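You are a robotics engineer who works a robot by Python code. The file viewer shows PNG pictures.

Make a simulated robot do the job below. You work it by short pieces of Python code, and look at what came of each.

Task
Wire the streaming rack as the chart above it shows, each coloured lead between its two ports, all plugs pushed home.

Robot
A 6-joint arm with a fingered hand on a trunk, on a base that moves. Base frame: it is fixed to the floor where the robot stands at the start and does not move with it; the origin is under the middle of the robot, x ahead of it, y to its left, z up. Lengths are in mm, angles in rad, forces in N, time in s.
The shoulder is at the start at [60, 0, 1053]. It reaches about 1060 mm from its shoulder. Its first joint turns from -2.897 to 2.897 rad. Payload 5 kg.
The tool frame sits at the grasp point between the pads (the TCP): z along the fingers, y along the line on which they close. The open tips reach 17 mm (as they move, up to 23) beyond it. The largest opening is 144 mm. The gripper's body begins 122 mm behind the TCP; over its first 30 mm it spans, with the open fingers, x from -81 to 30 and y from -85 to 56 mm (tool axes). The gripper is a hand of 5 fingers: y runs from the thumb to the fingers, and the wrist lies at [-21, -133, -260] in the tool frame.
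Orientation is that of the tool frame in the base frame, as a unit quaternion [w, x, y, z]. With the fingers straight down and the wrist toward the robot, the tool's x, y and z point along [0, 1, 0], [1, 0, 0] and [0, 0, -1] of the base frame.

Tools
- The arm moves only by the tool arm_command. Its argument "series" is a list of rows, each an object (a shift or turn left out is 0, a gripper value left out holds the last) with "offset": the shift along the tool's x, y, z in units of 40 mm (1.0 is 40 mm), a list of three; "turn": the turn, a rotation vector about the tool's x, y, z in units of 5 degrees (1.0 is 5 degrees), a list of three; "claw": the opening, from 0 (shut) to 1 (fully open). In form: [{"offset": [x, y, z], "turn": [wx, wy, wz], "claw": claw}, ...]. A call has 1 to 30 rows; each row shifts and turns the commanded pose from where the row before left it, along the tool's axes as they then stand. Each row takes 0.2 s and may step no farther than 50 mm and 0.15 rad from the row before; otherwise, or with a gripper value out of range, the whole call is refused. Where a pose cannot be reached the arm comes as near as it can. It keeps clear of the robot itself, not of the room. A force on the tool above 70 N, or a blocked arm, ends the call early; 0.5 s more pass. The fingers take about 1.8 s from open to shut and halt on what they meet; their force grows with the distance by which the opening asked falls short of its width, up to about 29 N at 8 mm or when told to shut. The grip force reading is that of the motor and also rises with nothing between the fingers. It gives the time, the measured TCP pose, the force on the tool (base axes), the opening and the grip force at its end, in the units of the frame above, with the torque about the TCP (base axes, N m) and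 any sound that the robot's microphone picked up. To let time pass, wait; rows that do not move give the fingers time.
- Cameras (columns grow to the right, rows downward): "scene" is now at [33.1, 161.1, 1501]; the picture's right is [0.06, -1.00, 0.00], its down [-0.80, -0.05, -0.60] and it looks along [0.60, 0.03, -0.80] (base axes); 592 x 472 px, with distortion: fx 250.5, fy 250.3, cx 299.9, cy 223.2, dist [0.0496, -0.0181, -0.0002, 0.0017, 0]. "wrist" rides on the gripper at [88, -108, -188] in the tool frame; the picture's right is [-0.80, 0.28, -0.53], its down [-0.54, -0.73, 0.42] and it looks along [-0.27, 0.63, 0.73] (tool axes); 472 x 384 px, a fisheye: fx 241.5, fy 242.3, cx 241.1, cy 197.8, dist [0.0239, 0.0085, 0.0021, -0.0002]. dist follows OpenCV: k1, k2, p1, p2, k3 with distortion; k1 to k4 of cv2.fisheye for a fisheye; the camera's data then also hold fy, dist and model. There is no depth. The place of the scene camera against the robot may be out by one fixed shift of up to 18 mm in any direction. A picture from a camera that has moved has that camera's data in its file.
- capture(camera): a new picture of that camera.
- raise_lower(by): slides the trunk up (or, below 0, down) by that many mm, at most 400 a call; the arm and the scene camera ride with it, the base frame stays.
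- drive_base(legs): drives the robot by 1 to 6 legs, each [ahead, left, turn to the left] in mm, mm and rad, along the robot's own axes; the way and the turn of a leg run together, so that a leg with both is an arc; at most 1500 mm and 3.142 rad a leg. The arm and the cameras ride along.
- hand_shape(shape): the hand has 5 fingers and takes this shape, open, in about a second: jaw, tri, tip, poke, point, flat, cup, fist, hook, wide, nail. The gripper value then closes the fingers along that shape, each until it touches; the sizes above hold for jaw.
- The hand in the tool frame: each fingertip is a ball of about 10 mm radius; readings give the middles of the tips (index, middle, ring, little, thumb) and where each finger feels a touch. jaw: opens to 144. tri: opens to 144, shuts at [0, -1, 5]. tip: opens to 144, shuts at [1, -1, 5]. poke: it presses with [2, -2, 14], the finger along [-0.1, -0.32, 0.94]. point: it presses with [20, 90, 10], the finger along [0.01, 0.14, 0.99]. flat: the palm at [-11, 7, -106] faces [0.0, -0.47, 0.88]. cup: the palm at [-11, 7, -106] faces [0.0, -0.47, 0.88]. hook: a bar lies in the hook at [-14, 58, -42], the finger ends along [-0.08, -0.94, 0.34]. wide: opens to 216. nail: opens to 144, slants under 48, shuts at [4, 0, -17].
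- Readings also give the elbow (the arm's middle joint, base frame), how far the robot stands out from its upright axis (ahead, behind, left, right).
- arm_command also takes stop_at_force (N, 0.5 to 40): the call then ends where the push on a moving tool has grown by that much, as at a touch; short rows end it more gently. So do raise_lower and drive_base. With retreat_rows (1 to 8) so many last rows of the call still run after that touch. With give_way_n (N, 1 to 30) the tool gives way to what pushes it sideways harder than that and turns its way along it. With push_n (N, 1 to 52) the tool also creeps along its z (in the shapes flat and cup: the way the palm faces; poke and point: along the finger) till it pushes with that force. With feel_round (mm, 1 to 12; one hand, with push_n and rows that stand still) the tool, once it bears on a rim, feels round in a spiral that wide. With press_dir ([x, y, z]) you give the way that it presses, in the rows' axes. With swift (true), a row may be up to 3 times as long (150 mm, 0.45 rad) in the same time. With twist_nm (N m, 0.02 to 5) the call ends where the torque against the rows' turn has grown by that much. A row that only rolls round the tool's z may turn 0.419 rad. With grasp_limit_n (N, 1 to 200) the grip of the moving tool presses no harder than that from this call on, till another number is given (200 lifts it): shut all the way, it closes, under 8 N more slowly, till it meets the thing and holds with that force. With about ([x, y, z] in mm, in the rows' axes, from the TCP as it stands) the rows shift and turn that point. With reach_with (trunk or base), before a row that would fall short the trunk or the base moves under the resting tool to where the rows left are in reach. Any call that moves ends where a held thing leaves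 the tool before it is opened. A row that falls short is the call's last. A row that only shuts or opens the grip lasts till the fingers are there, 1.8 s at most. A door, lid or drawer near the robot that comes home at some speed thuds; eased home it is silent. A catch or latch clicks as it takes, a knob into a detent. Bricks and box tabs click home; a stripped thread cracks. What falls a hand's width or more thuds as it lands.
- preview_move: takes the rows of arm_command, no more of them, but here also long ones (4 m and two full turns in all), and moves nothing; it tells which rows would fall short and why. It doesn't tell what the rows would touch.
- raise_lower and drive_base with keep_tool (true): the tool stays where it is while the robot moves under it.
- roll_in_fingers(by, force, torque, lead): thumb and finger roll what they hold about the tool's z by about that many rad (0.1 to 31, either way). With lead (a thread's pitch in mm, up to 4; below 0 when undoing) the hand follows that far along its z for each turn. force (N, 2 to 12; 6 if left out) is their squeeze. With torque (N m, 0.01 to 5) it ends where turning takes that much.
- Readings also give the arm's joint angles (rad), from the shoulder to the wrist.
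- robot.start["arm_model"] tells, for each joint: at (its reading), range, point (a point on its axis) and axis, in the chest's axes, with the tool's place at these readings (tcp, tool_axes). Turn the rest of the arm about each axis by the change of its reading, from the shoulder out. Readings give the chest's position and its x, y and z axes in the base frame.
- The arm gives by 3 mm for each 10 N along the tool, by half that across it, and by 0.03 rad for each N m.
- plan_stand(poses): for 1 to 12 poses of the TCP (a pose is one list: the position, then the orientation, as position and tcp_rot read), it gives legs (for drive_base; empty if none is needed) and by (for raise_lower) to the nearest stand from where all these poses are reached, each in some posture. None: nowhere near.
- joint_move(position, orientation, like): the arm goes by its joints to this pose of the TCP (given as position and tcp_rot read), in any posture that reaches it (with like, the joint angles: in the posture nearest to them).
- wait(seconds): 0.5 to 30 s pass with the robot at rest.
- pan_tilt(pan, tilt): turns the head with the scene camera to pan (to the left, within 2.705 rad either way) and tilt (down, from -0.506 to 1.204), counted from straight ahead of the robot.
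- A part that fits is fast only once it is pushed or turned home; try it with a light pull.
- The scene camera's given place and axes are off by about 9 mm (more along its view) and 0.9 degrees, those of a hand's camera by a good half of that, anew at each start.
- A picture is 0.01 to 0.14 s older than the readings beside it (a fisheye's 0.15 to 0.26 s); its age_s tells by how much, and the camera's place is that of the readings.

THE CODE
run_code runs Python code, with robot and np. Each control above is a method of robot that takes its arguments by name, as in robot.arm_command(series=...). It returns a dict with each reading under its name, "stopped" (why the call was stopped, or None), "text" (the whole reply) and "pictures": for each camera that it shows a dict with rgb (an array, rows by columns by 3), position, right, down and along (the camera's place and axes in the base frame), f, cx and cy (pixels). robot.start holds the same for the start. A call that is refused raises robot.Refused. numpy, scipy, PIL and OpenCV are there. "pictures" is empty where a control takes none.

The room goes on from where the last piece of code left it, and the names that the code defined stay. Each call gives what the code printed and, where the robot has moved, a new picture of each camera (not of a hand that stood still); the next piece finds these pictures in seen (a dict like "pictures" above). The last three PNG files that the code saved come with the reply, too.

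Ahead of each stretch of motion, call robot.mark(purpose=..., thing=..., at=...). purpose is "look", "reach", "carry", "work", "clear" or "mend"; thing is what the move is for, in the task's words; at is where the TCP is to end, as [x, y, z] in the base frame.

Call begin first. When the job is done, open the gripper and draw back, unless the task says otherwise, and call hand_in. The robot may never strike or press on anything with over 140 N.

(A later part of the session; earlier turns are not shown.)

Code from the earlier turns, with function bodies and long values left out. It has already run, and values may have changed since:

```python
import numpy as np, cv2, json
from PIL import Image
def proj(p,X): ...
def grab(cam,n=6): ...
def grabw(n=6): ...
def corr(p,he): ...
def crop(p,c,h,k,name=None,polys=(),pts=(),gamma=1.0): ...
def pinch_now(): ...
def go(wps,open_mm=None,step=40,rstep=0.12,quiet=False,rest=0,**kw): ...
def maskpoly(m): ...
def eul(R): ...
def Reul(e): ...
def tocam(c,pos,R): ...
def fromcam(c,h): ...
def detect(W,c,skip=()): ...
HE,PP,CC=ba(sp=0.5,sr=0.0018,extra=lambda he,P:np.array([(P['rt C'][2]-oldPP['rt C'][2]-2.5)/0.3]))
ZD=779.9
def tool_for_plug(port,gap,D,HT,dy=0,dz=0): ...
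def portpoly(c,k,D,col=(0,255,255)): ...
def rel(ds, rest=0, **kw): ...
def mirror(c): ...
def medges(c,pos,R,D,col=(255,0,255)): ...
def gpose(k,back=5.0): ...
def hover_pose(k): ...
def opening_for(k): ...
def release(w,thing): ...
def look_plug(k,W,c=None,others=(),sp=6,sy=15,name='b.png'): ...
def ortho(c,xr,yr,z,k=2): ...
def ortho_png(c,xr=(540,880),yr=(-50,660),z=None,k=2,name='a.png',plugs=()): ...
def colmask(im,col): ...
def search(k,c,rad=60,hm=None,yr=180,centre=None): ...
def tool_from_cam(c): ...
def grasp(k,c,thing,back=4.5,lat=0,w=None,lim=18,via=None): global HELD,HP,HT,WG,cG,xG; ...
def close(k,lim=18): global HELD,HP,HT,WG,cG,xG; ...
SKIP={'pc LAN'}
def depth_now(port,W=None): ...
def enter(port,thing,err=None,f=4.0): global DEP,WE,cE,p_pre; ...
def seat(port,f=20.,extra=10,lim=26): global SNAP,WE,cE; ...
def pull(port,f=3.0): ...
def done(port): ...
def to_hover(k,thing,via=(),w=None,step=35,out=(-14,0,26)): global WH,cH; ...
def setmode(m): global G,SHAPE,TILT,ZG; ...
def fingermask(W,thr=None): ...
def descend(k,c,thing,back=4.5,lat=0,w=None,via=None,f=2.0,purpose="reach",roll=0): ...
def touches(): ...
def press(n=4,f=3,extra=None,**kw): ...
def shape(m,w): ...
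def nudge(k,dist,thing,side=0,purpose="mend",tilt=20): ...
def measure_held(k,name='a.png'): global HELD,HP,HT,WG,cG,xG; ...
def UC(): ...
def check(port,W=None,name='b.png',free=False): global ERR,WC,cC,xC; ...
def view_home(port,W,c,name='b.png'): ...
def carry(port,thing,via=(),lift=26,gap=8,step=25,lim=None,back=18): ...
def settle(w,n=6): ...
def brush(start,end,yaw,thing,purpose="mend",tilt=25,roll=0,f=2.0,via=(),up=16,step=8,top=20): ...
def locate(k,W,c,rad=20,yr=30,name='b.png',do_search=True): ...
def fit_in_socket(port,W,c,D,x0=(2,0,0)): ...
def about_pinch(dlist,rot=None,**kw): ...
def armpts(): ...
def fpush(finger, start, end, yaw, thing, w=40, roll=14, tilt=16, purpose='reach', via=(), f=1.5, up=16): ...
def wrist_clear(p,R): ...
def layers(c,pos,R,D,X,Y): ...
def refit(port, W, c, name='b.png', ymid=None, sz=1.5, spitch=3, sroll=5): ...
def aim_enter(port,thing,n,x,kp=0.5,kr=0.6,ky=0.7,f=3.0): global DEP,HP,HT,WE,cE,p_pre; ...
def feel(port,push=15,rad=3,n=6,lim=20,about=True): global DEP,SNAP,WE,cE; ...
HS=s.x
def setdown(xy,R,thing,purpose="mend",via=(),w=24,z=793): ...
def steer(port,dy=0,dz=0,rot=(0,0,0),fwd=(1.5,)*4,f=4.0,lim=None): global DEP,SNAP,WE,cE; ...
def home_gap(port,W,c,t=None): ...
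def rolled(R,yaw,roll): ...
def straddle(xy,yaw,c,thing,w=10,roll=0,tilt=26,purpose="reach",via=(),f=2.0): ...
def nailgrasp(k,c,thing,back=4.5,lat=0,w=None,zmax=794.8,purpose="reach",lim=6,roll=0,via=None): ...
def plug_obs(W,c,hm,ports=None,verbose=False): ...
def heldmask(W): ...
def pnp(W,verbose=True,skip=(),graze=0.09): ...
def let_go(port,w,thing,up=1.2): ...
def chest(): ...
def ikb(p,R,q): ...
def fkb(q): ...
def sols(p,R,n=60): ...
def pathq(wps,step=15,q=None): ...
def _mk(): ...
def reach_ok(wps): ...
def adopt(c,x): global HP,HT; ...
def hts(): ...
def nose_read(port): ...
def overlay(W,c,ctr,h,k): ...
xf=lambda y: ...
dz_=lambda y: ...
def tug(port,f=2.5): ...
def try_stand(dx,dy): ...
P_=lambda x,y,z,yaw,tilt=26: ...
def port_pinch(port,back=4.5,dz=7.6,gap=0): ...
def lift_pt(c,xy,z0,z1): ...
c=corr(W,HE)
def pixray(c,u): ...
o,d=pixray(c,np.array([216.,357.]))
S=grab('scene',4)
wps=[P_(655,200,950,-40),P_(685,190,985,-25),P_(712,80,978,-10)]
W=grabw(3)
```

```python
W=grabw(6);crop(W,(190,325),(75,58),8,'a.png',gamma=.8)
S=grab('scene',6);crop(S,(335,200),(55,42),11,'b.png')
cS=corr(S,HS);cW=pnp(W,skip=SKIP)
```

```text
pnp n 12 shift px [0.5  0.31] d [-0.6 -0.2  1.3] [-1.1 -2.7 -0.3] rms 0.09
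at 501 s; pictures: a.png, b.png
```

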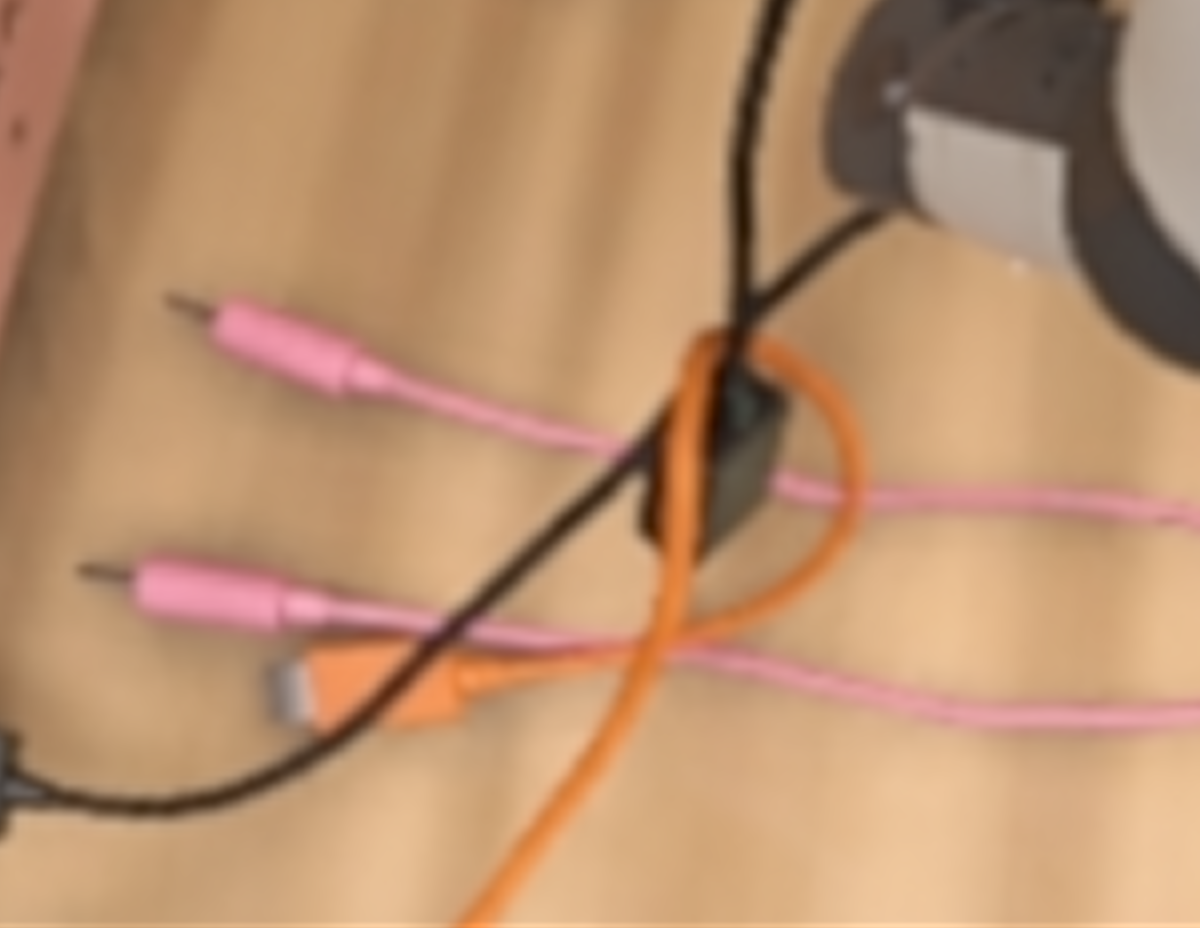

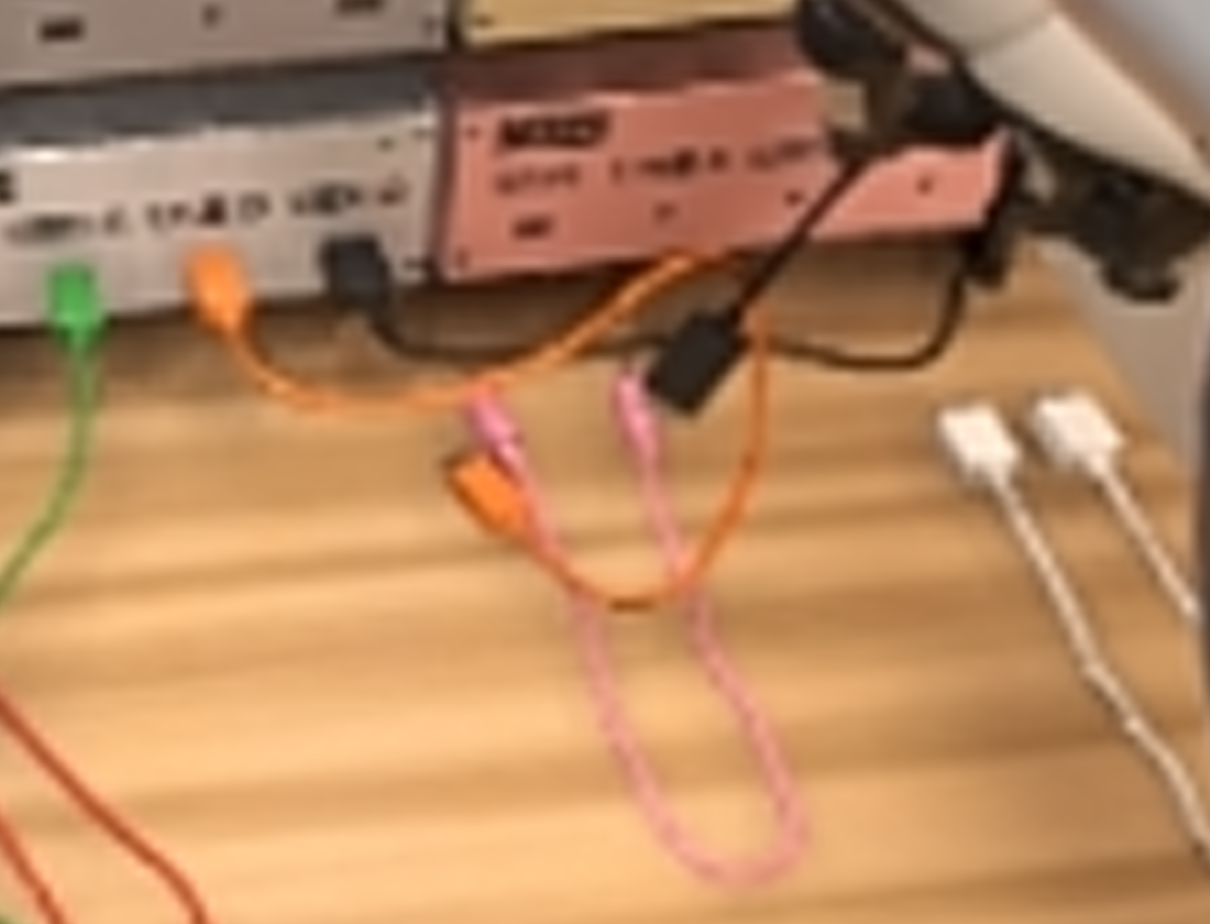

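```python
def tri(c1,u1,c2,u2):
    o1,d1=pixray(c1,np.array(u1,float));o2,d2=pixray(c2,np.array(u2,float))
    t=np.linalg.lstsq(np.array([d1,-d2]).T,o2-o1,rcond=None)[0];a,b=o1+d1*t[0],o2+d2*t[1];return ((a+b)/2).round(),np.linalg.norm(a-b).round(1)
w_=lambda x,y:(190-75+x/8,325-58+y/8);s_=lambda x,y:(335-55+x/11,200-42+y/11)
print('plug ctr',tri(cW,w_(712,465),cS,s_(695,365)))
print('plug back',tri(cW,w_(735,395),cS,s_(722,330)))
print('drape',tri(cW,w_(715,340),cS,s_(720,250)))
print('o2',tri(cW,w_(385,685),cS,s_(490,497)))
print(pinch_now())
for x,y,yw in [(600,70,-80),(590,60,-85),(600,80,-60),(585,290,-97)]:
    try: print(reach_ok([P_(x,y,830,yw),P_(x,y,792,yw)]))
    except Exception as e: print(e)
```

```text
plug ctr (array([738., 147., 879.]), np.float64(0.2))
plug back (array([736., 139., 892.]), np.float64(2.6))
drape (array([740., 140., 919.]), np.float64(8.1))
o2 (array([794., 188., 783.]), np.float64(0.7))
[712.98662751  80.76275086 978.97637788]
ik err 0.0 margins [2.76 1.47 0.73 1.61 0.99 0.34] end [ 0.1   0.59  0.    1.66 -1.09  1.81  2.66]
True
ik err 0.0 margins [2.73 1.46 0.73 1.61 0.96 0.33] end [ 0.14  0.6   0.    1.64 -1.08  1.85  2.68]
True
ik err 0.0 margins [2.79 1.59 0.68 1.61 1.26 0.36] end [ 0.04  0.45  0.    1.88 -1.15  1.56  2.64]
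True
ik err 0.0 margins [2.65 1.39 0.73 1.6  0.64 0.07] end [-0.21  0.67  0.    1.52 -0.86  2.12  2.94]
True
at 501 s; pictures: scene, wrist
```

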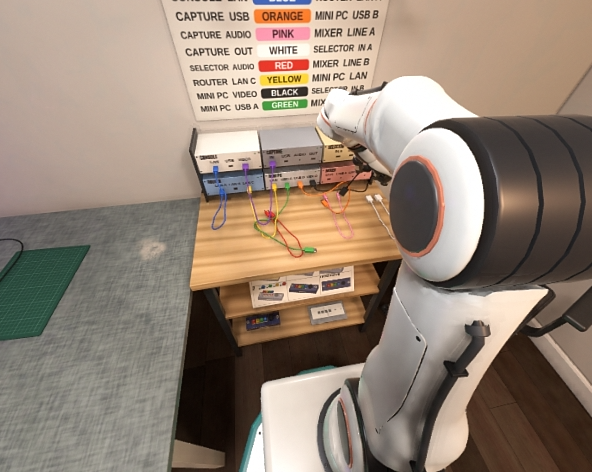

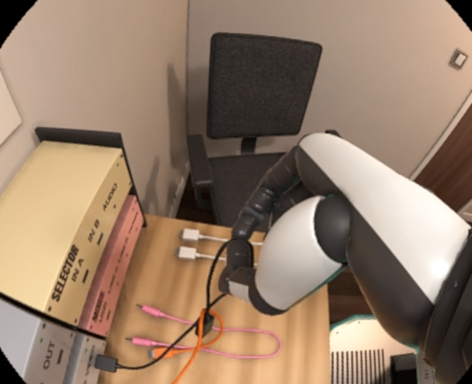

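```python
def dens(P,n=12):
    P=np.array(P,float);return np.vstack([np.linspace(P[i],P[i+1],n,endpoint=False) for i in range(len(P)-1)]+[P[-1:]])
def curve3(c1,A,c2,B):
    A=dens(A,2);B=dens(B,8)
    ra=[pixray(c1,a) for a in A];rb=[pixray(c2,b) for b in B]
    C=np.zeros((len(A),len(B)));X=np.zeros((len(A),len(B),3))
    for i,(o1,d1) in enumerate(ra):
        for j,(o2,d2) in enumerate(rb):
            t=np.linalg.lstsq(np.array([d1,-d2]).T,o2-o1,rcond=None)[0];a,b=o1+d1*t[0],o2+d2*t[1];C[i,j]=np.linalg.norm(a-b);X[i,j]=a
    D=C[0]**2;bk=[]
    for i in range(1,len(A)):
        T=D[:,None]+0.03*np.sum((X[i-1][:,None]-X[i][None])**2,2);T[np.tril_indices(len(B),-1)]=1e9
        bk.append(T.argmin(0));D=T.min(0)+C[i]**2
    j=D.argmin();js=[j]
    for b in bk[::-1]: j=b[j];js.append(j)
    js=js[::-1];return np.array([np.r_[X[i,j],C[i,j]] for i,j in enumerate(js)])
A=[w_(*p) for p in [(470,925),(560,820),(620,720),(660,640),(680,560),(685,450),(695,370),(715,338),(770,345),(830,395),(858,470),(840,545),(770,605),(690,635),(600,660),(470,682)]]
B=[s_(*p) for p in [(235,325),(270,380),(330,402),(430,400),(520,375),(600,320),(660,275),(700,255),(740,260),(757,310),(760,380),(745,470),(715,540),(680,585),(630,603),(580,585),(530,530)]]
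print(curve3(cW,A,cS,B)[::2].round())
A=[w_(*p) for p in [(30,790),(150,808),(280,770),(400,680),(530,560),(660,420),(760,310),(880,215)]]
B=[s_(*p) for p in [(375,305),(400,345),(480,355),(600,345),(700,340),(800,350),(880,365),(935,355),(960,290)]]
print(curve3(cW,A,cS,B)[::2].round())
```

```text
[[763. 222. 855.   1.]
 [751. 203. 868.   1.]
 [744. 186. 885.   1.]
 [740. 175. 899.   1.]
 [739. 165. 911.   1.]
 [740. 151. 917.   1.]
 [741. 140. 915.   1.]
 [740. 133. 903.   0.]
 [732. 128. 885.   1.]
 [722. 130. 862.   1.]
 [715. 137. 834.   1.]
 [715. 148. 809.   0.]
 [725. 159. 793.   0.]
 [739. 167. 788.   0.]
 [755. 175. 789.   1.]
 [778. 184. 783.   6.]]
[[840. 221. 833.   1.]
 [819. 218. 834.   1.]
 [797. 206. 845.   0.]
 [780. 187. 856.   1.]
 [762. 165. 870.   1.]
 [746. 142. 881.   1.]
 [734. 123. 885.   0.]
 [719. 107. 891.   1.]]
at 501 s; pictures: none, as the robot has not moved
```

```python
wps=[P_(665,75,965,-30),P_(610,70,930,-65)]
assert reach_ok(wps)
go(wps,step=18,rest=3)
W=grabw(4);Image.fromarray(W['rgb'].astype(np.uint8)).resize((944,768),Image.LANCZOS).save('a.png')
S=grab('scene',4);crop(S,(335,215),(60,45),10,'b.png');cS=corr(S,HS);cW=corr(W,HE)
```

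```text
ik err 0.0 margins [2.79 1.58 0.73 1.59 0.92 0.7 ] end [ 0.06  0.32  0.    1.68 -1.27  1.95  2.31]
t 504.1 pinch [609.6  69.2 928.3] tilt 26.2 yaw -64.6 roll 0.2 F [0.6, 1.6, -1.0] open 0.0 gf 5.7 tips [5.8, 7.4, -15.2] [2.5, -12.2, -16.4] stop None
    mean force: [2.27, 1.57, -1.42]
at 504 s; pictures: scene, wrist, a.png, b.png
```

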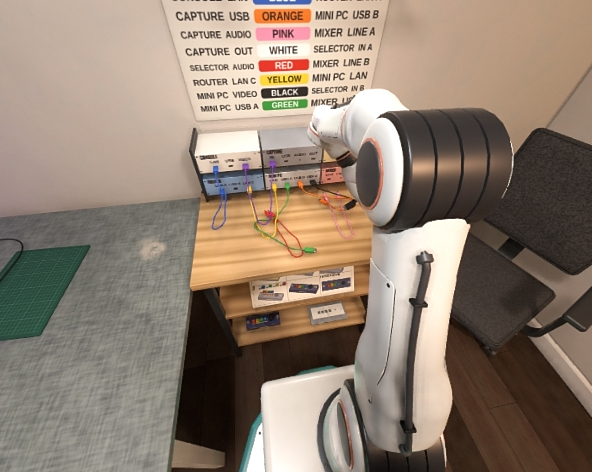

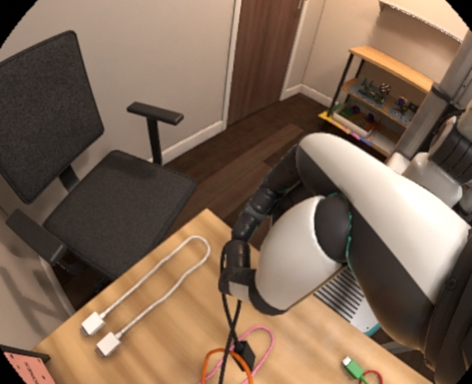

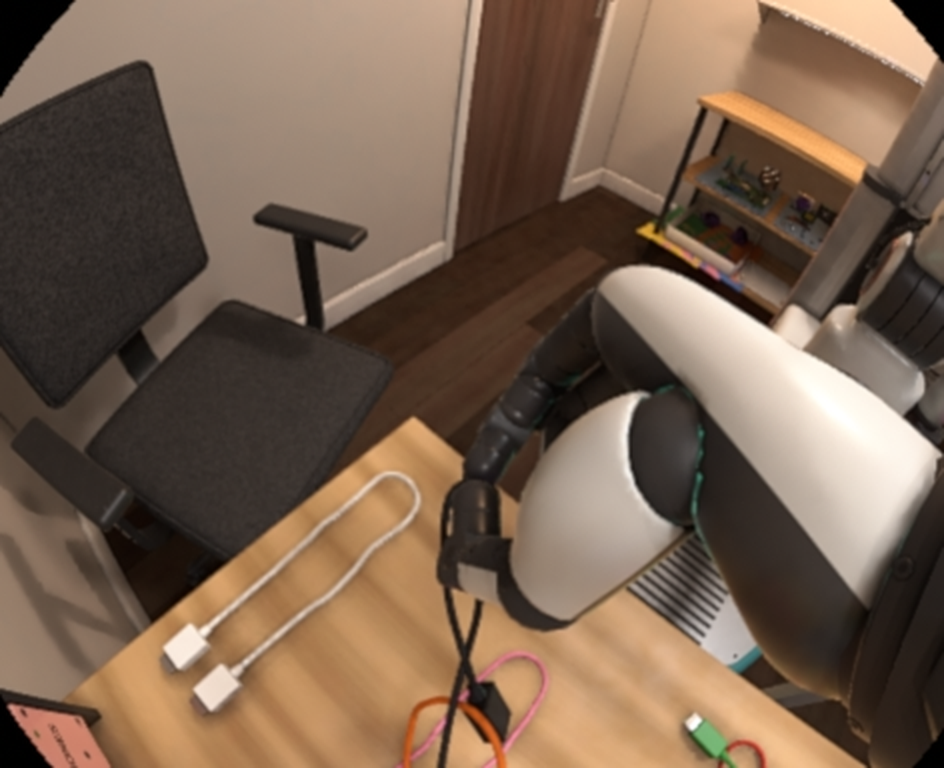

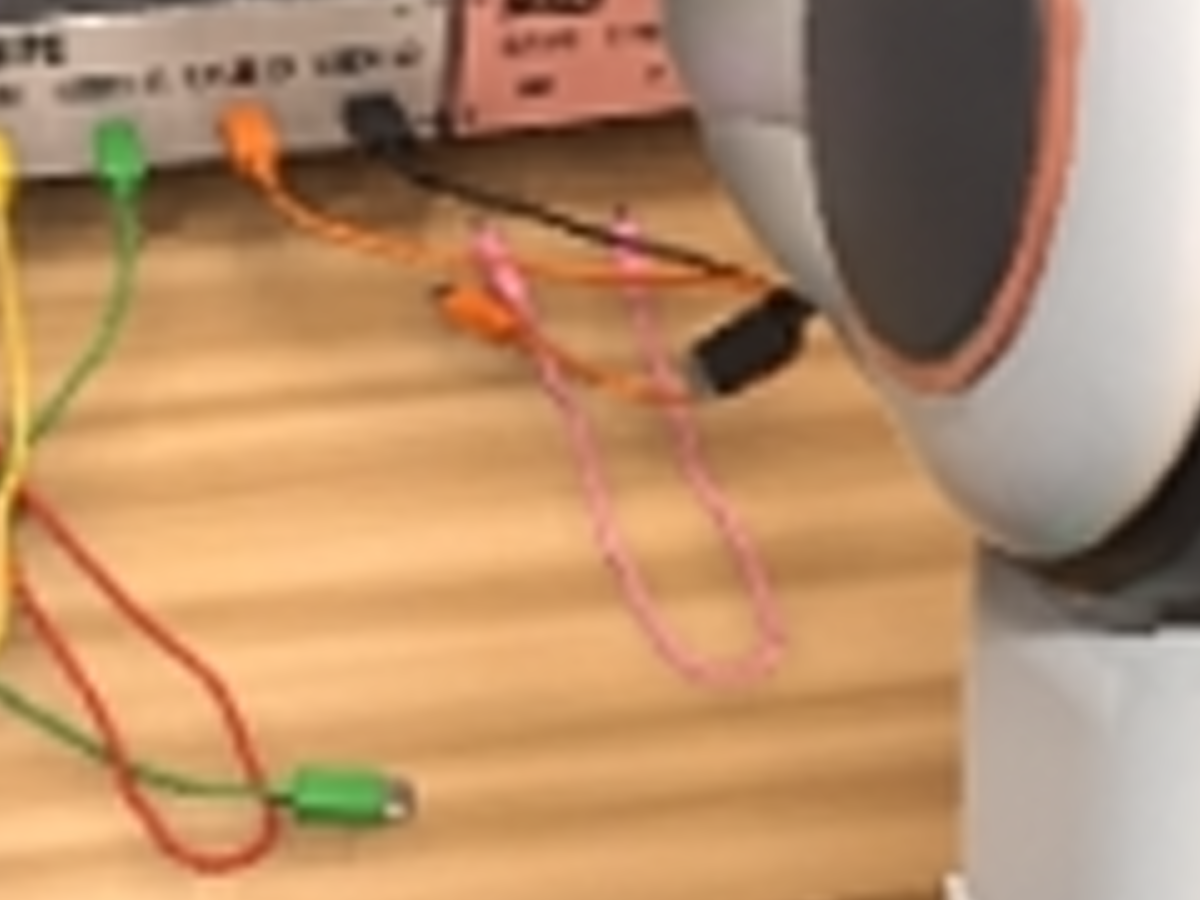

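```python
a=np.array([842,225,833.])
for q in [(620,74,915,-100),(570,50,895,-102),(530,25,880,-104),(520,40,880,-100)]:
    try: print(q,np.linalg.norm(np.array(q[:3])-a).round(),reach_ok([P_(*q)]))
    except Exception as e: print(q,e)
wps=[P_(618,76,920,-80),P_(620,76,912,-100)]
assert reach_ok(wps)
go(wps,step=14,rest=3)
W=grabw(4);Image.fromarray(W['rgb'].astype(np.uint8)).resize((944,768),Image.LANCZOS).save('a.png')
```

```text
ik err 0.0 margins [2.71 1.43 0.93 1.51 0.37 0.66] end [ 0.16  0.63  0.    1.26 -1.35  2.5   2.33]
(620, 74, 915, -100) 281.0 True
ik err 0.0 margins [2.64 1.53 0.9  1.59 0.57 0.51] end [ 0.22  0.53  0.    1.47 -1.21  2.29  2.49]
(570, 50, 895, -102) 329.0 True
ik err 0.0 margins [2.58 1.59 0.89 1.6  0.7  0.43] end [ 0.28  0.47  0.    1.61 -1.14  2.17  2.57]
(530, 25, 880, -104) 374.0 True
ik err 0.0 margins [2.62 1.65 0.87 1.6  0.76 0.41] end [ 0.25  0.41  0.    1.69 -1.12  2.11  2.59]
(520, 40, 880, -100) 374.0 True
ik err 0.0 margins [2.71 1.43 0.93 1.52 0.38 0.66] end [ 0.15  0.63  0.    1.27 -1.34  2.49  2.34]
t 506.6 pinch [619.5  75.1 913. ] tilt 25.4 yaw -100.1 roll -0.1 F [0.5, 0.3, 0.0] open 0.0 gf 3.2 tips [4.8, 9.5, -15.4] [3.7, -12.4, -18.3] stop None
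    mean force: [0.71, 0.37, -0.07]
at 507 s; pictures: scene, wrist, a.png
```

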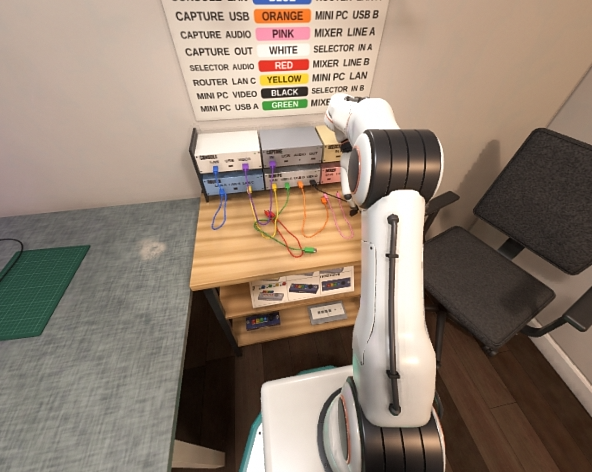

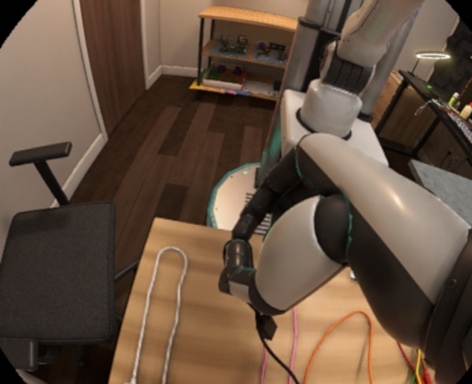

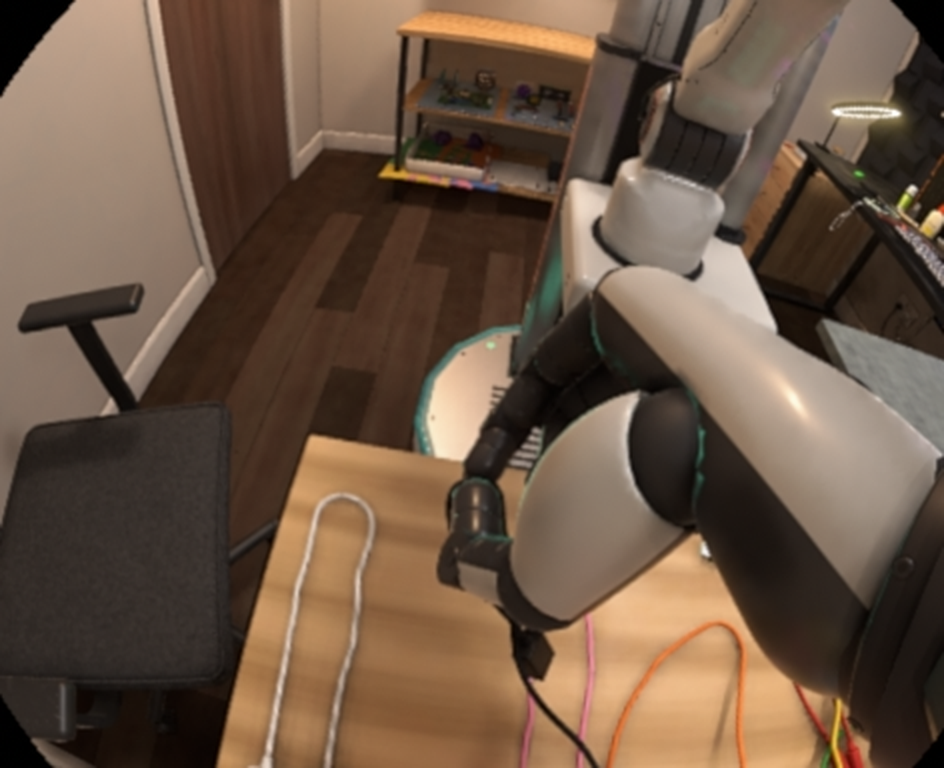

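```python
S=grab('scene',6);crop(S,(320,215),(60,45),10,'b.png');cS=corr(S,HS);cW=corr(W,HE)
ortho_png(cS,xr=(530,880),yr=(50,500),z=ZD+2,k=2.5,name='a.png')
crop(W,(265,335),(60,45),8,'c.png',gamma=.7)
```

```text
at 507 s; pictures: b.png, a.png, c.png
```

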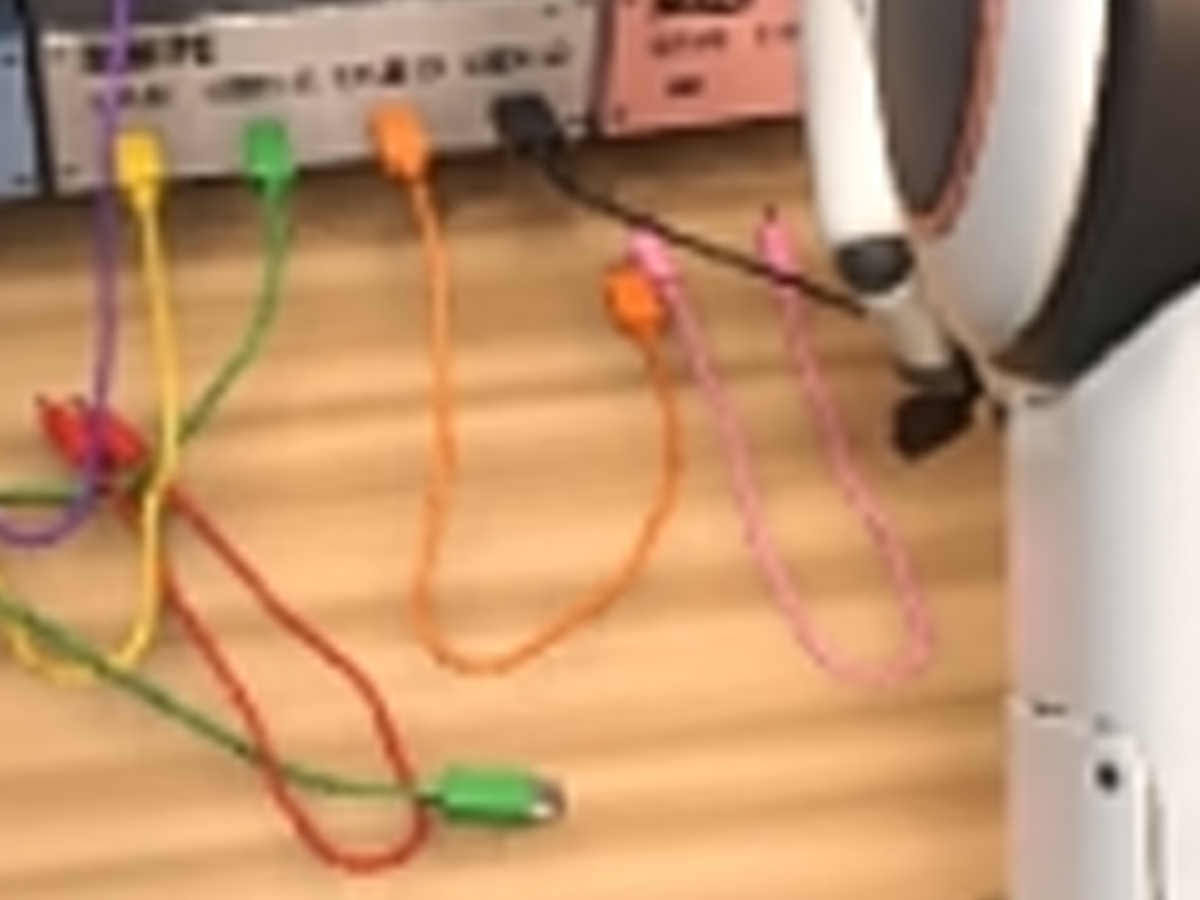

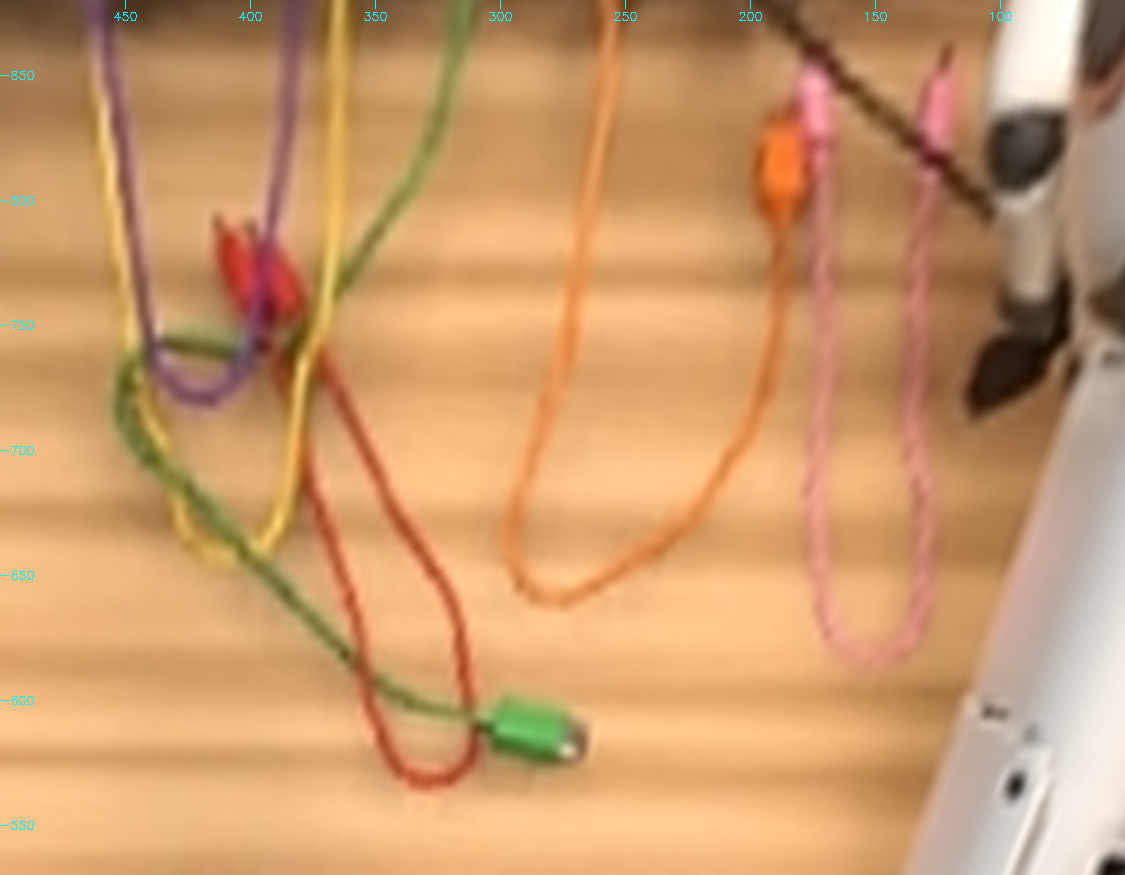

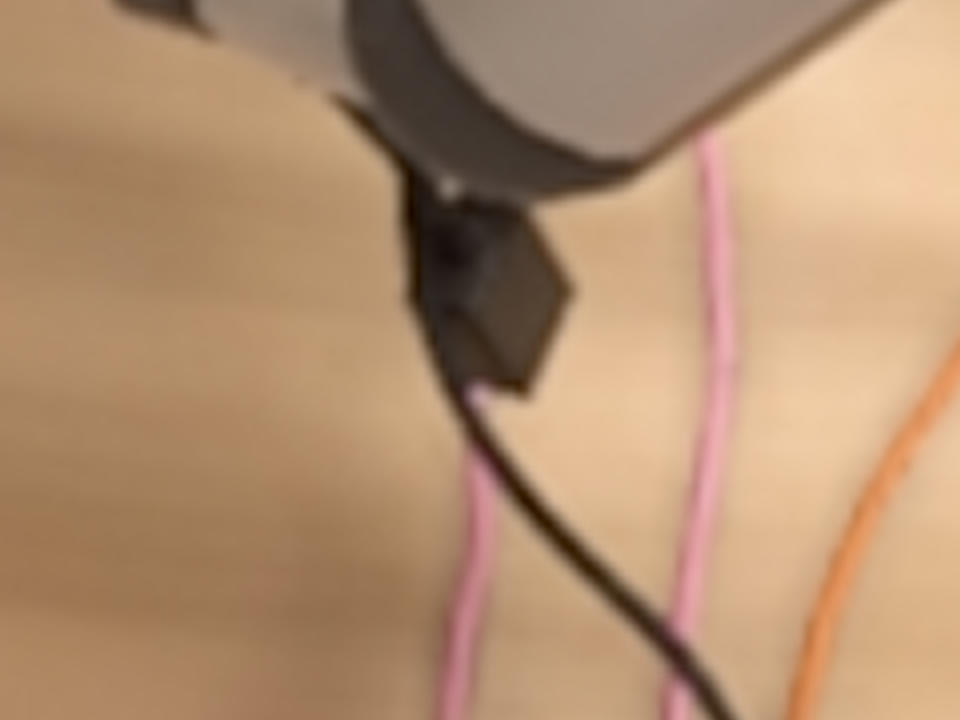

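```python
wps=[P_(575,48,895,-103),P_(535,15,872,-105)]
assert reach_ok(wps)
robot.mark(purpose="carry",thing="black lead",at=P_(655,60,797,-15)[0].round().tolist())
go(wps,step=6,rest=2,stop_at_force=2.6)
W=grabw(4);crop(W,(235,280),(90,70),6,'a.png',gamma=.7)
```

```text
ik err 0.0 margins [2.56 1.47 1.   1.59 0.47 0.43] end [ 0.3   0.51  0.    1.57 -1.14  2.16  2.58]
t 508.6 pinch [598.6  61.6 904. ] tilt 26.1 yaw -101.5 roll -0.2 F [1.6, 1.6, -0.3] open 0.0 gf 3.6 tips [4.8, 9.5, -15.4] [3.7, -12.4, -18.3] stop stopped in row 7: the force on the tool changed by as much as was asked; the commanded pose now lies on the row's line, as far along as the tool got
    stopped in row 7: the force on the tool changed by as much as was asked; the commanded pose now lies on the row's line, as far along as the tool got
at 509 s; pictures: scene, wrist, a.png
```

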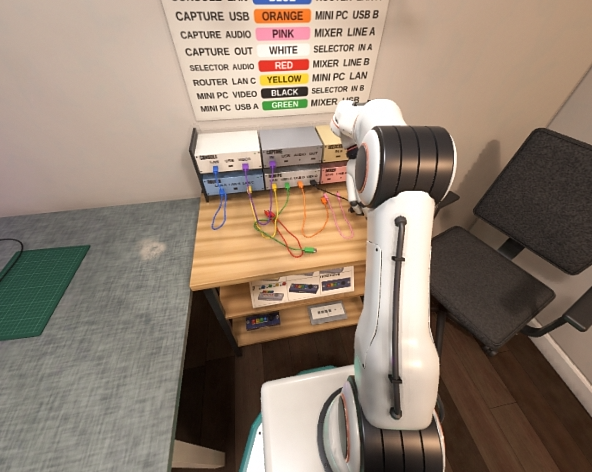

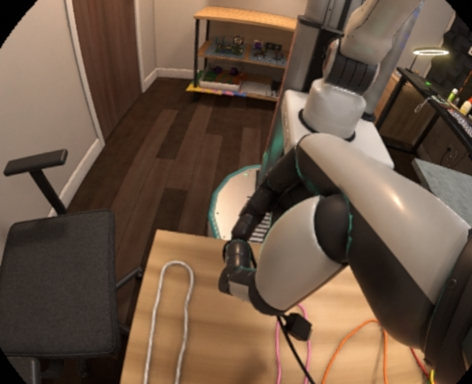

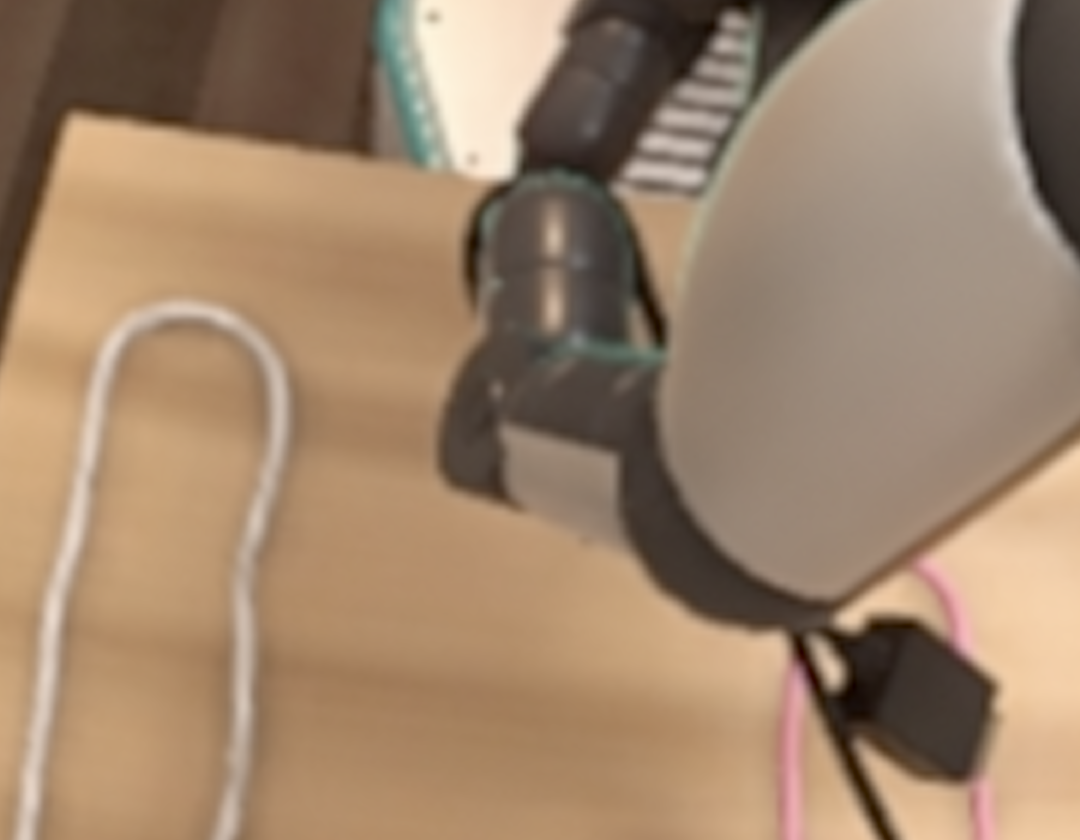

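```python
wps=[P_(630,55,905,-92),P_(672,12,900,-75)]
assert reach_ok(wps+[P_(640,45,850,-72),P_(595,80,796,-70)])
go(wps,step=14,rest=3)
W=grabw(4);crop(W,(235,290),(110,85),5,'a.png',gamma=.7)
S=grab('scene',6);crop(S,(350,210),(60,45),10,'b.png');cS=corr(S,HS);cW=corr(W,HE)
```

```text
ik err 0.0 margins [2.69 1.43 0.78 1.54 0.49 0.35] end [ 0.06  0.5   0.    1.79 -1.11  1.69  2.65]
t 511.0 pinch [670.8  11.6 900. ] tilt 25.8 yaw -75.3 roll 0.3 F [-0.1, -0.2, -0.2] open 0.0 gf 2.7 tips [4.8, 9.5, -15.4] [3.6, -12.0, -17.7] stop None
    mean force: [0.13, 0.08, -0.21]
at 511 s; pictures: scene, wrist, a.png, b.png
```

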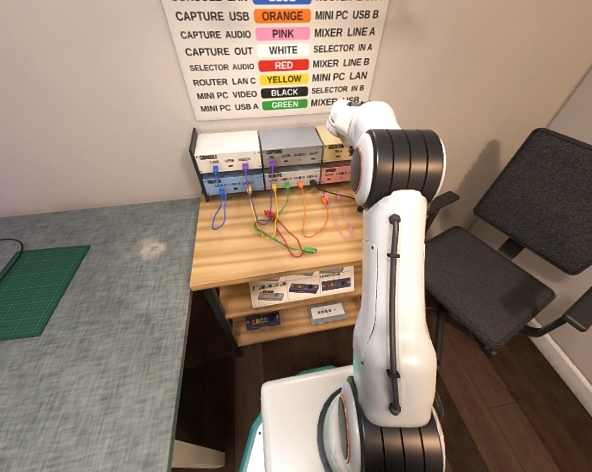

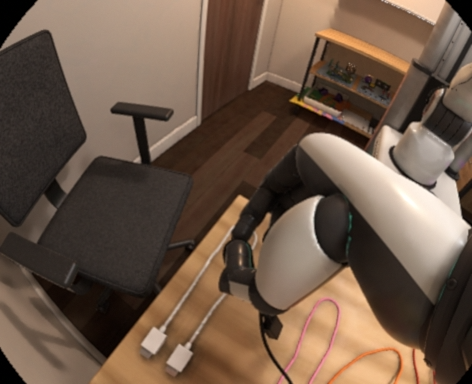

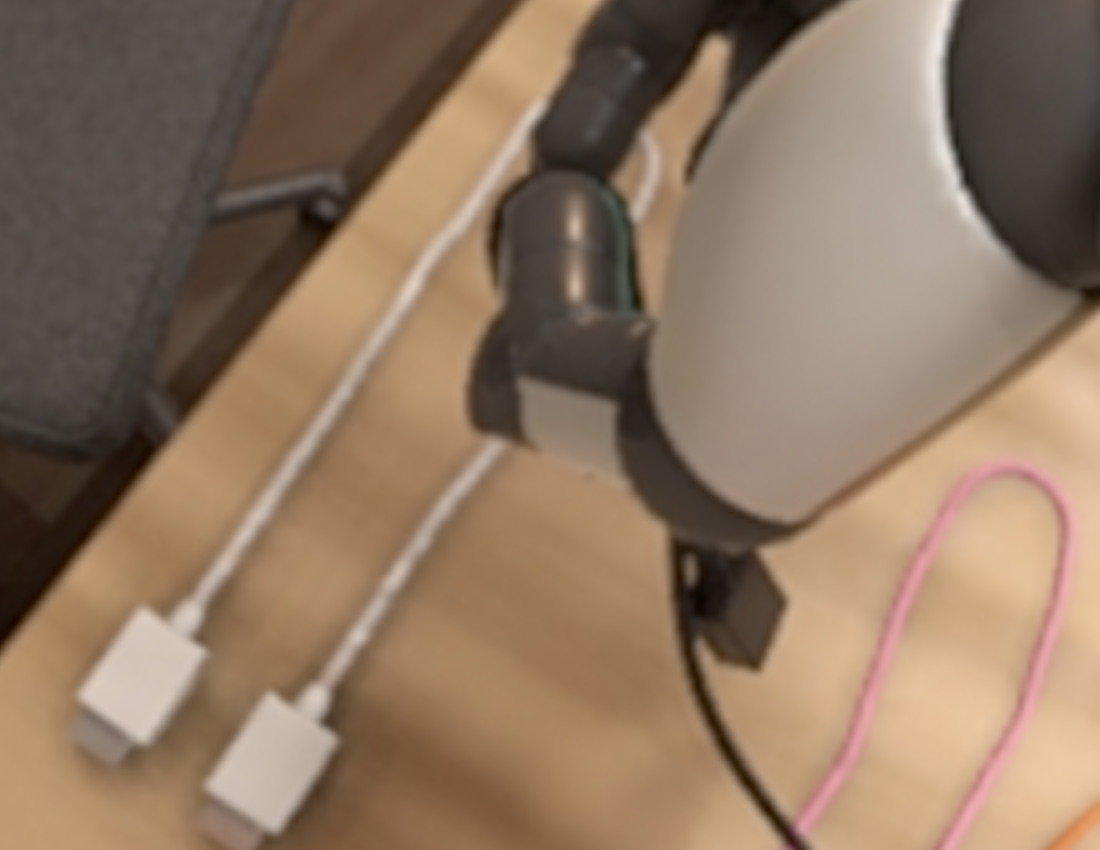

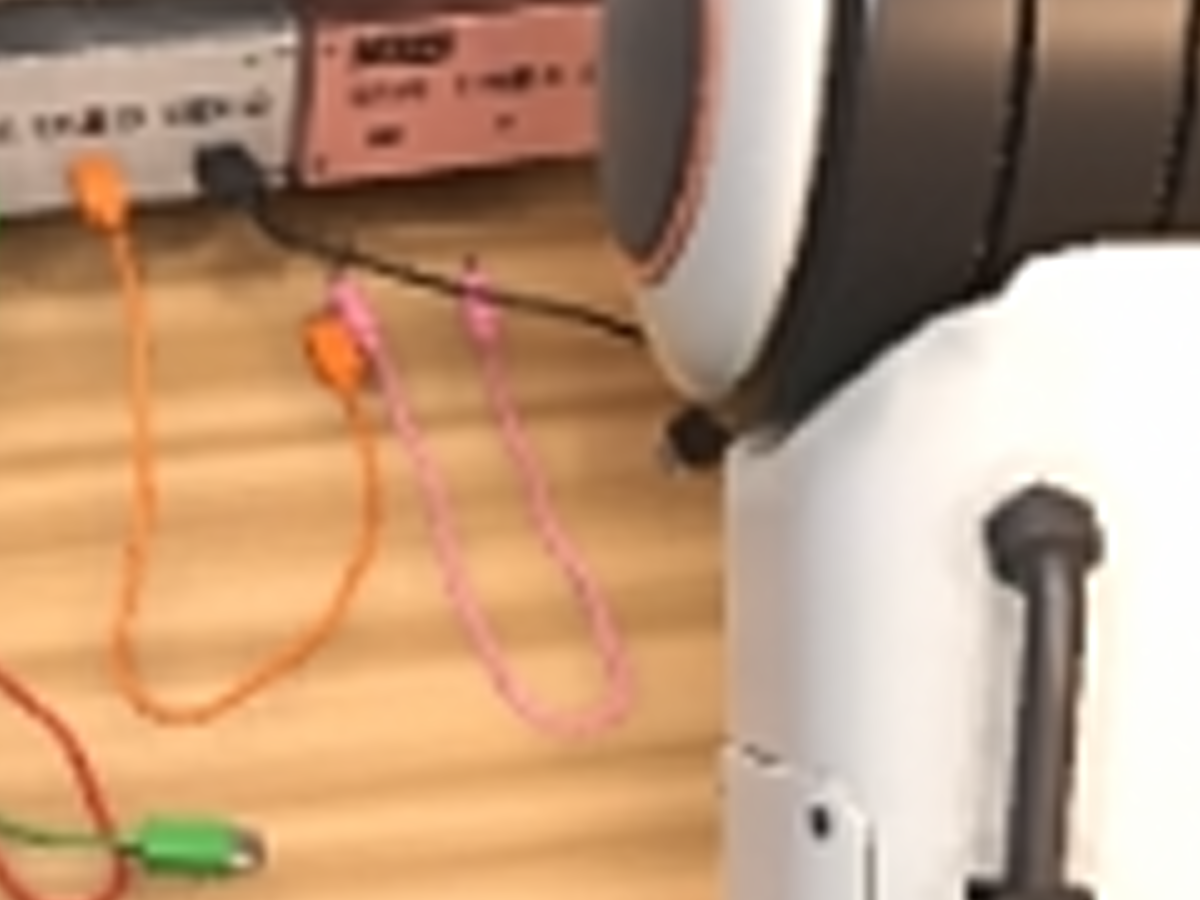

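```python
X,e=tri(cW,(271,326),cS,(360.5,208.5));print(X,e,pinch_now())
dz=X[2]-22-ZD;print(dz)
p0=pinch_now()
wps=[P_(p0[0]-4,p0[1]+2,p0[2]-dz-3,-75),P_(640,42,p0[2]-dz-10,-73),P_(612,68,835,-70)]
assert reach_ok(wps)
go(wps,step=12,rest=2)
W=grabw(4);crop(W,(235,290),(110,85),5,'a.png',gamma=.7);cW=corr(W,HE)
```

```text
[705.  85. 822.] 2.9 [670.84749949  11.55532381 899.98313177]
20.100000000000023
ik err 0.0 margins [2.7  1.45 0.86 1.59 0.85 0.47] end [ 0.08  0.48  0.    1.71 -1.16  1.79  2.54]
t 513.8 pinch [612.4  68.7 834.4] tilt 26.1 yaw -70.3 roll -0.3 F [0.0, 0.3, 0.2] open 0.0 gf 3.0 tips [4.8, 9.5, -15.4] [3.6, -12.0, -17.7] stop None
    mean force: [0.02, 0.15, -0.28]
at 514 s; pictures: scene, wrist, a.png
```

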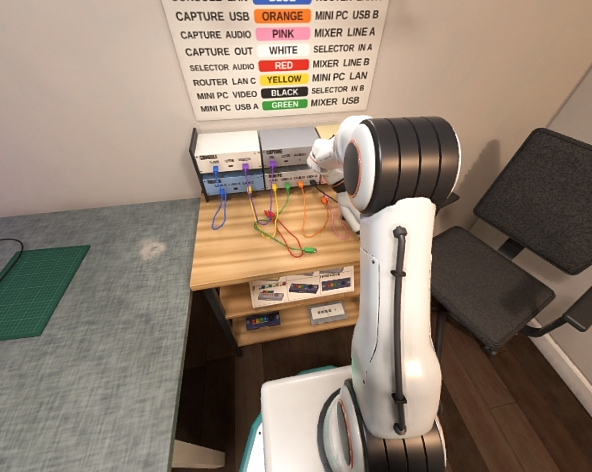

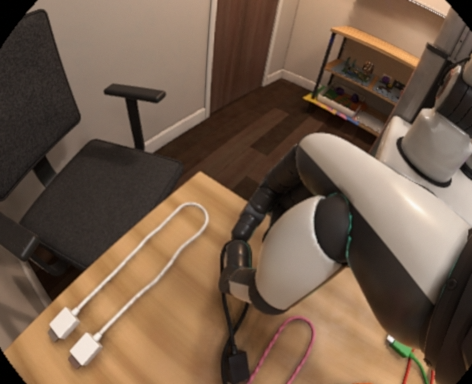

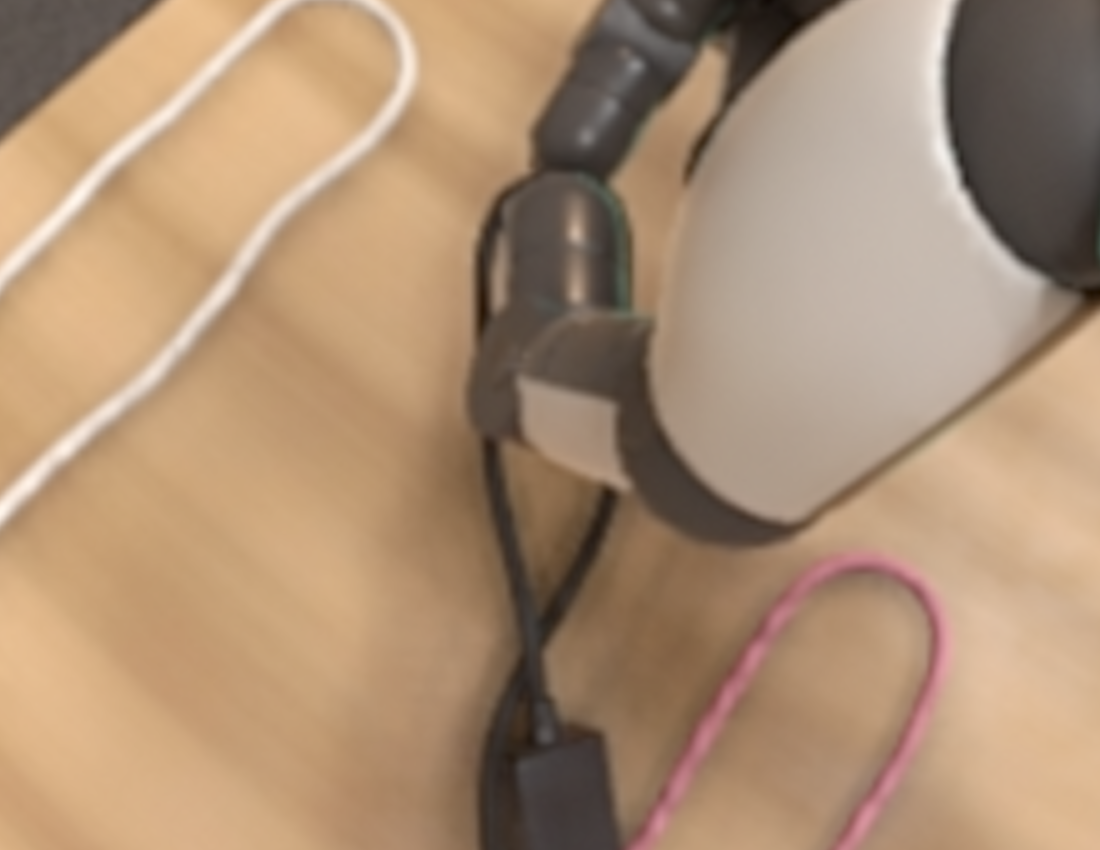

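```python
ortho_png(cW,xr=(540,800),yr=(-20,220),z=ZD+5,k=4,name='a.png')
S=grab('scene',6);crop(S,(345,215),(45,35),13,'b.png');cS=corr(S,HS)
crop(W,(236,350),(45,33),12,'c.png',gamma=.55)
```

```text
at 514 s; pictures: a.png, b.png, c.png
```

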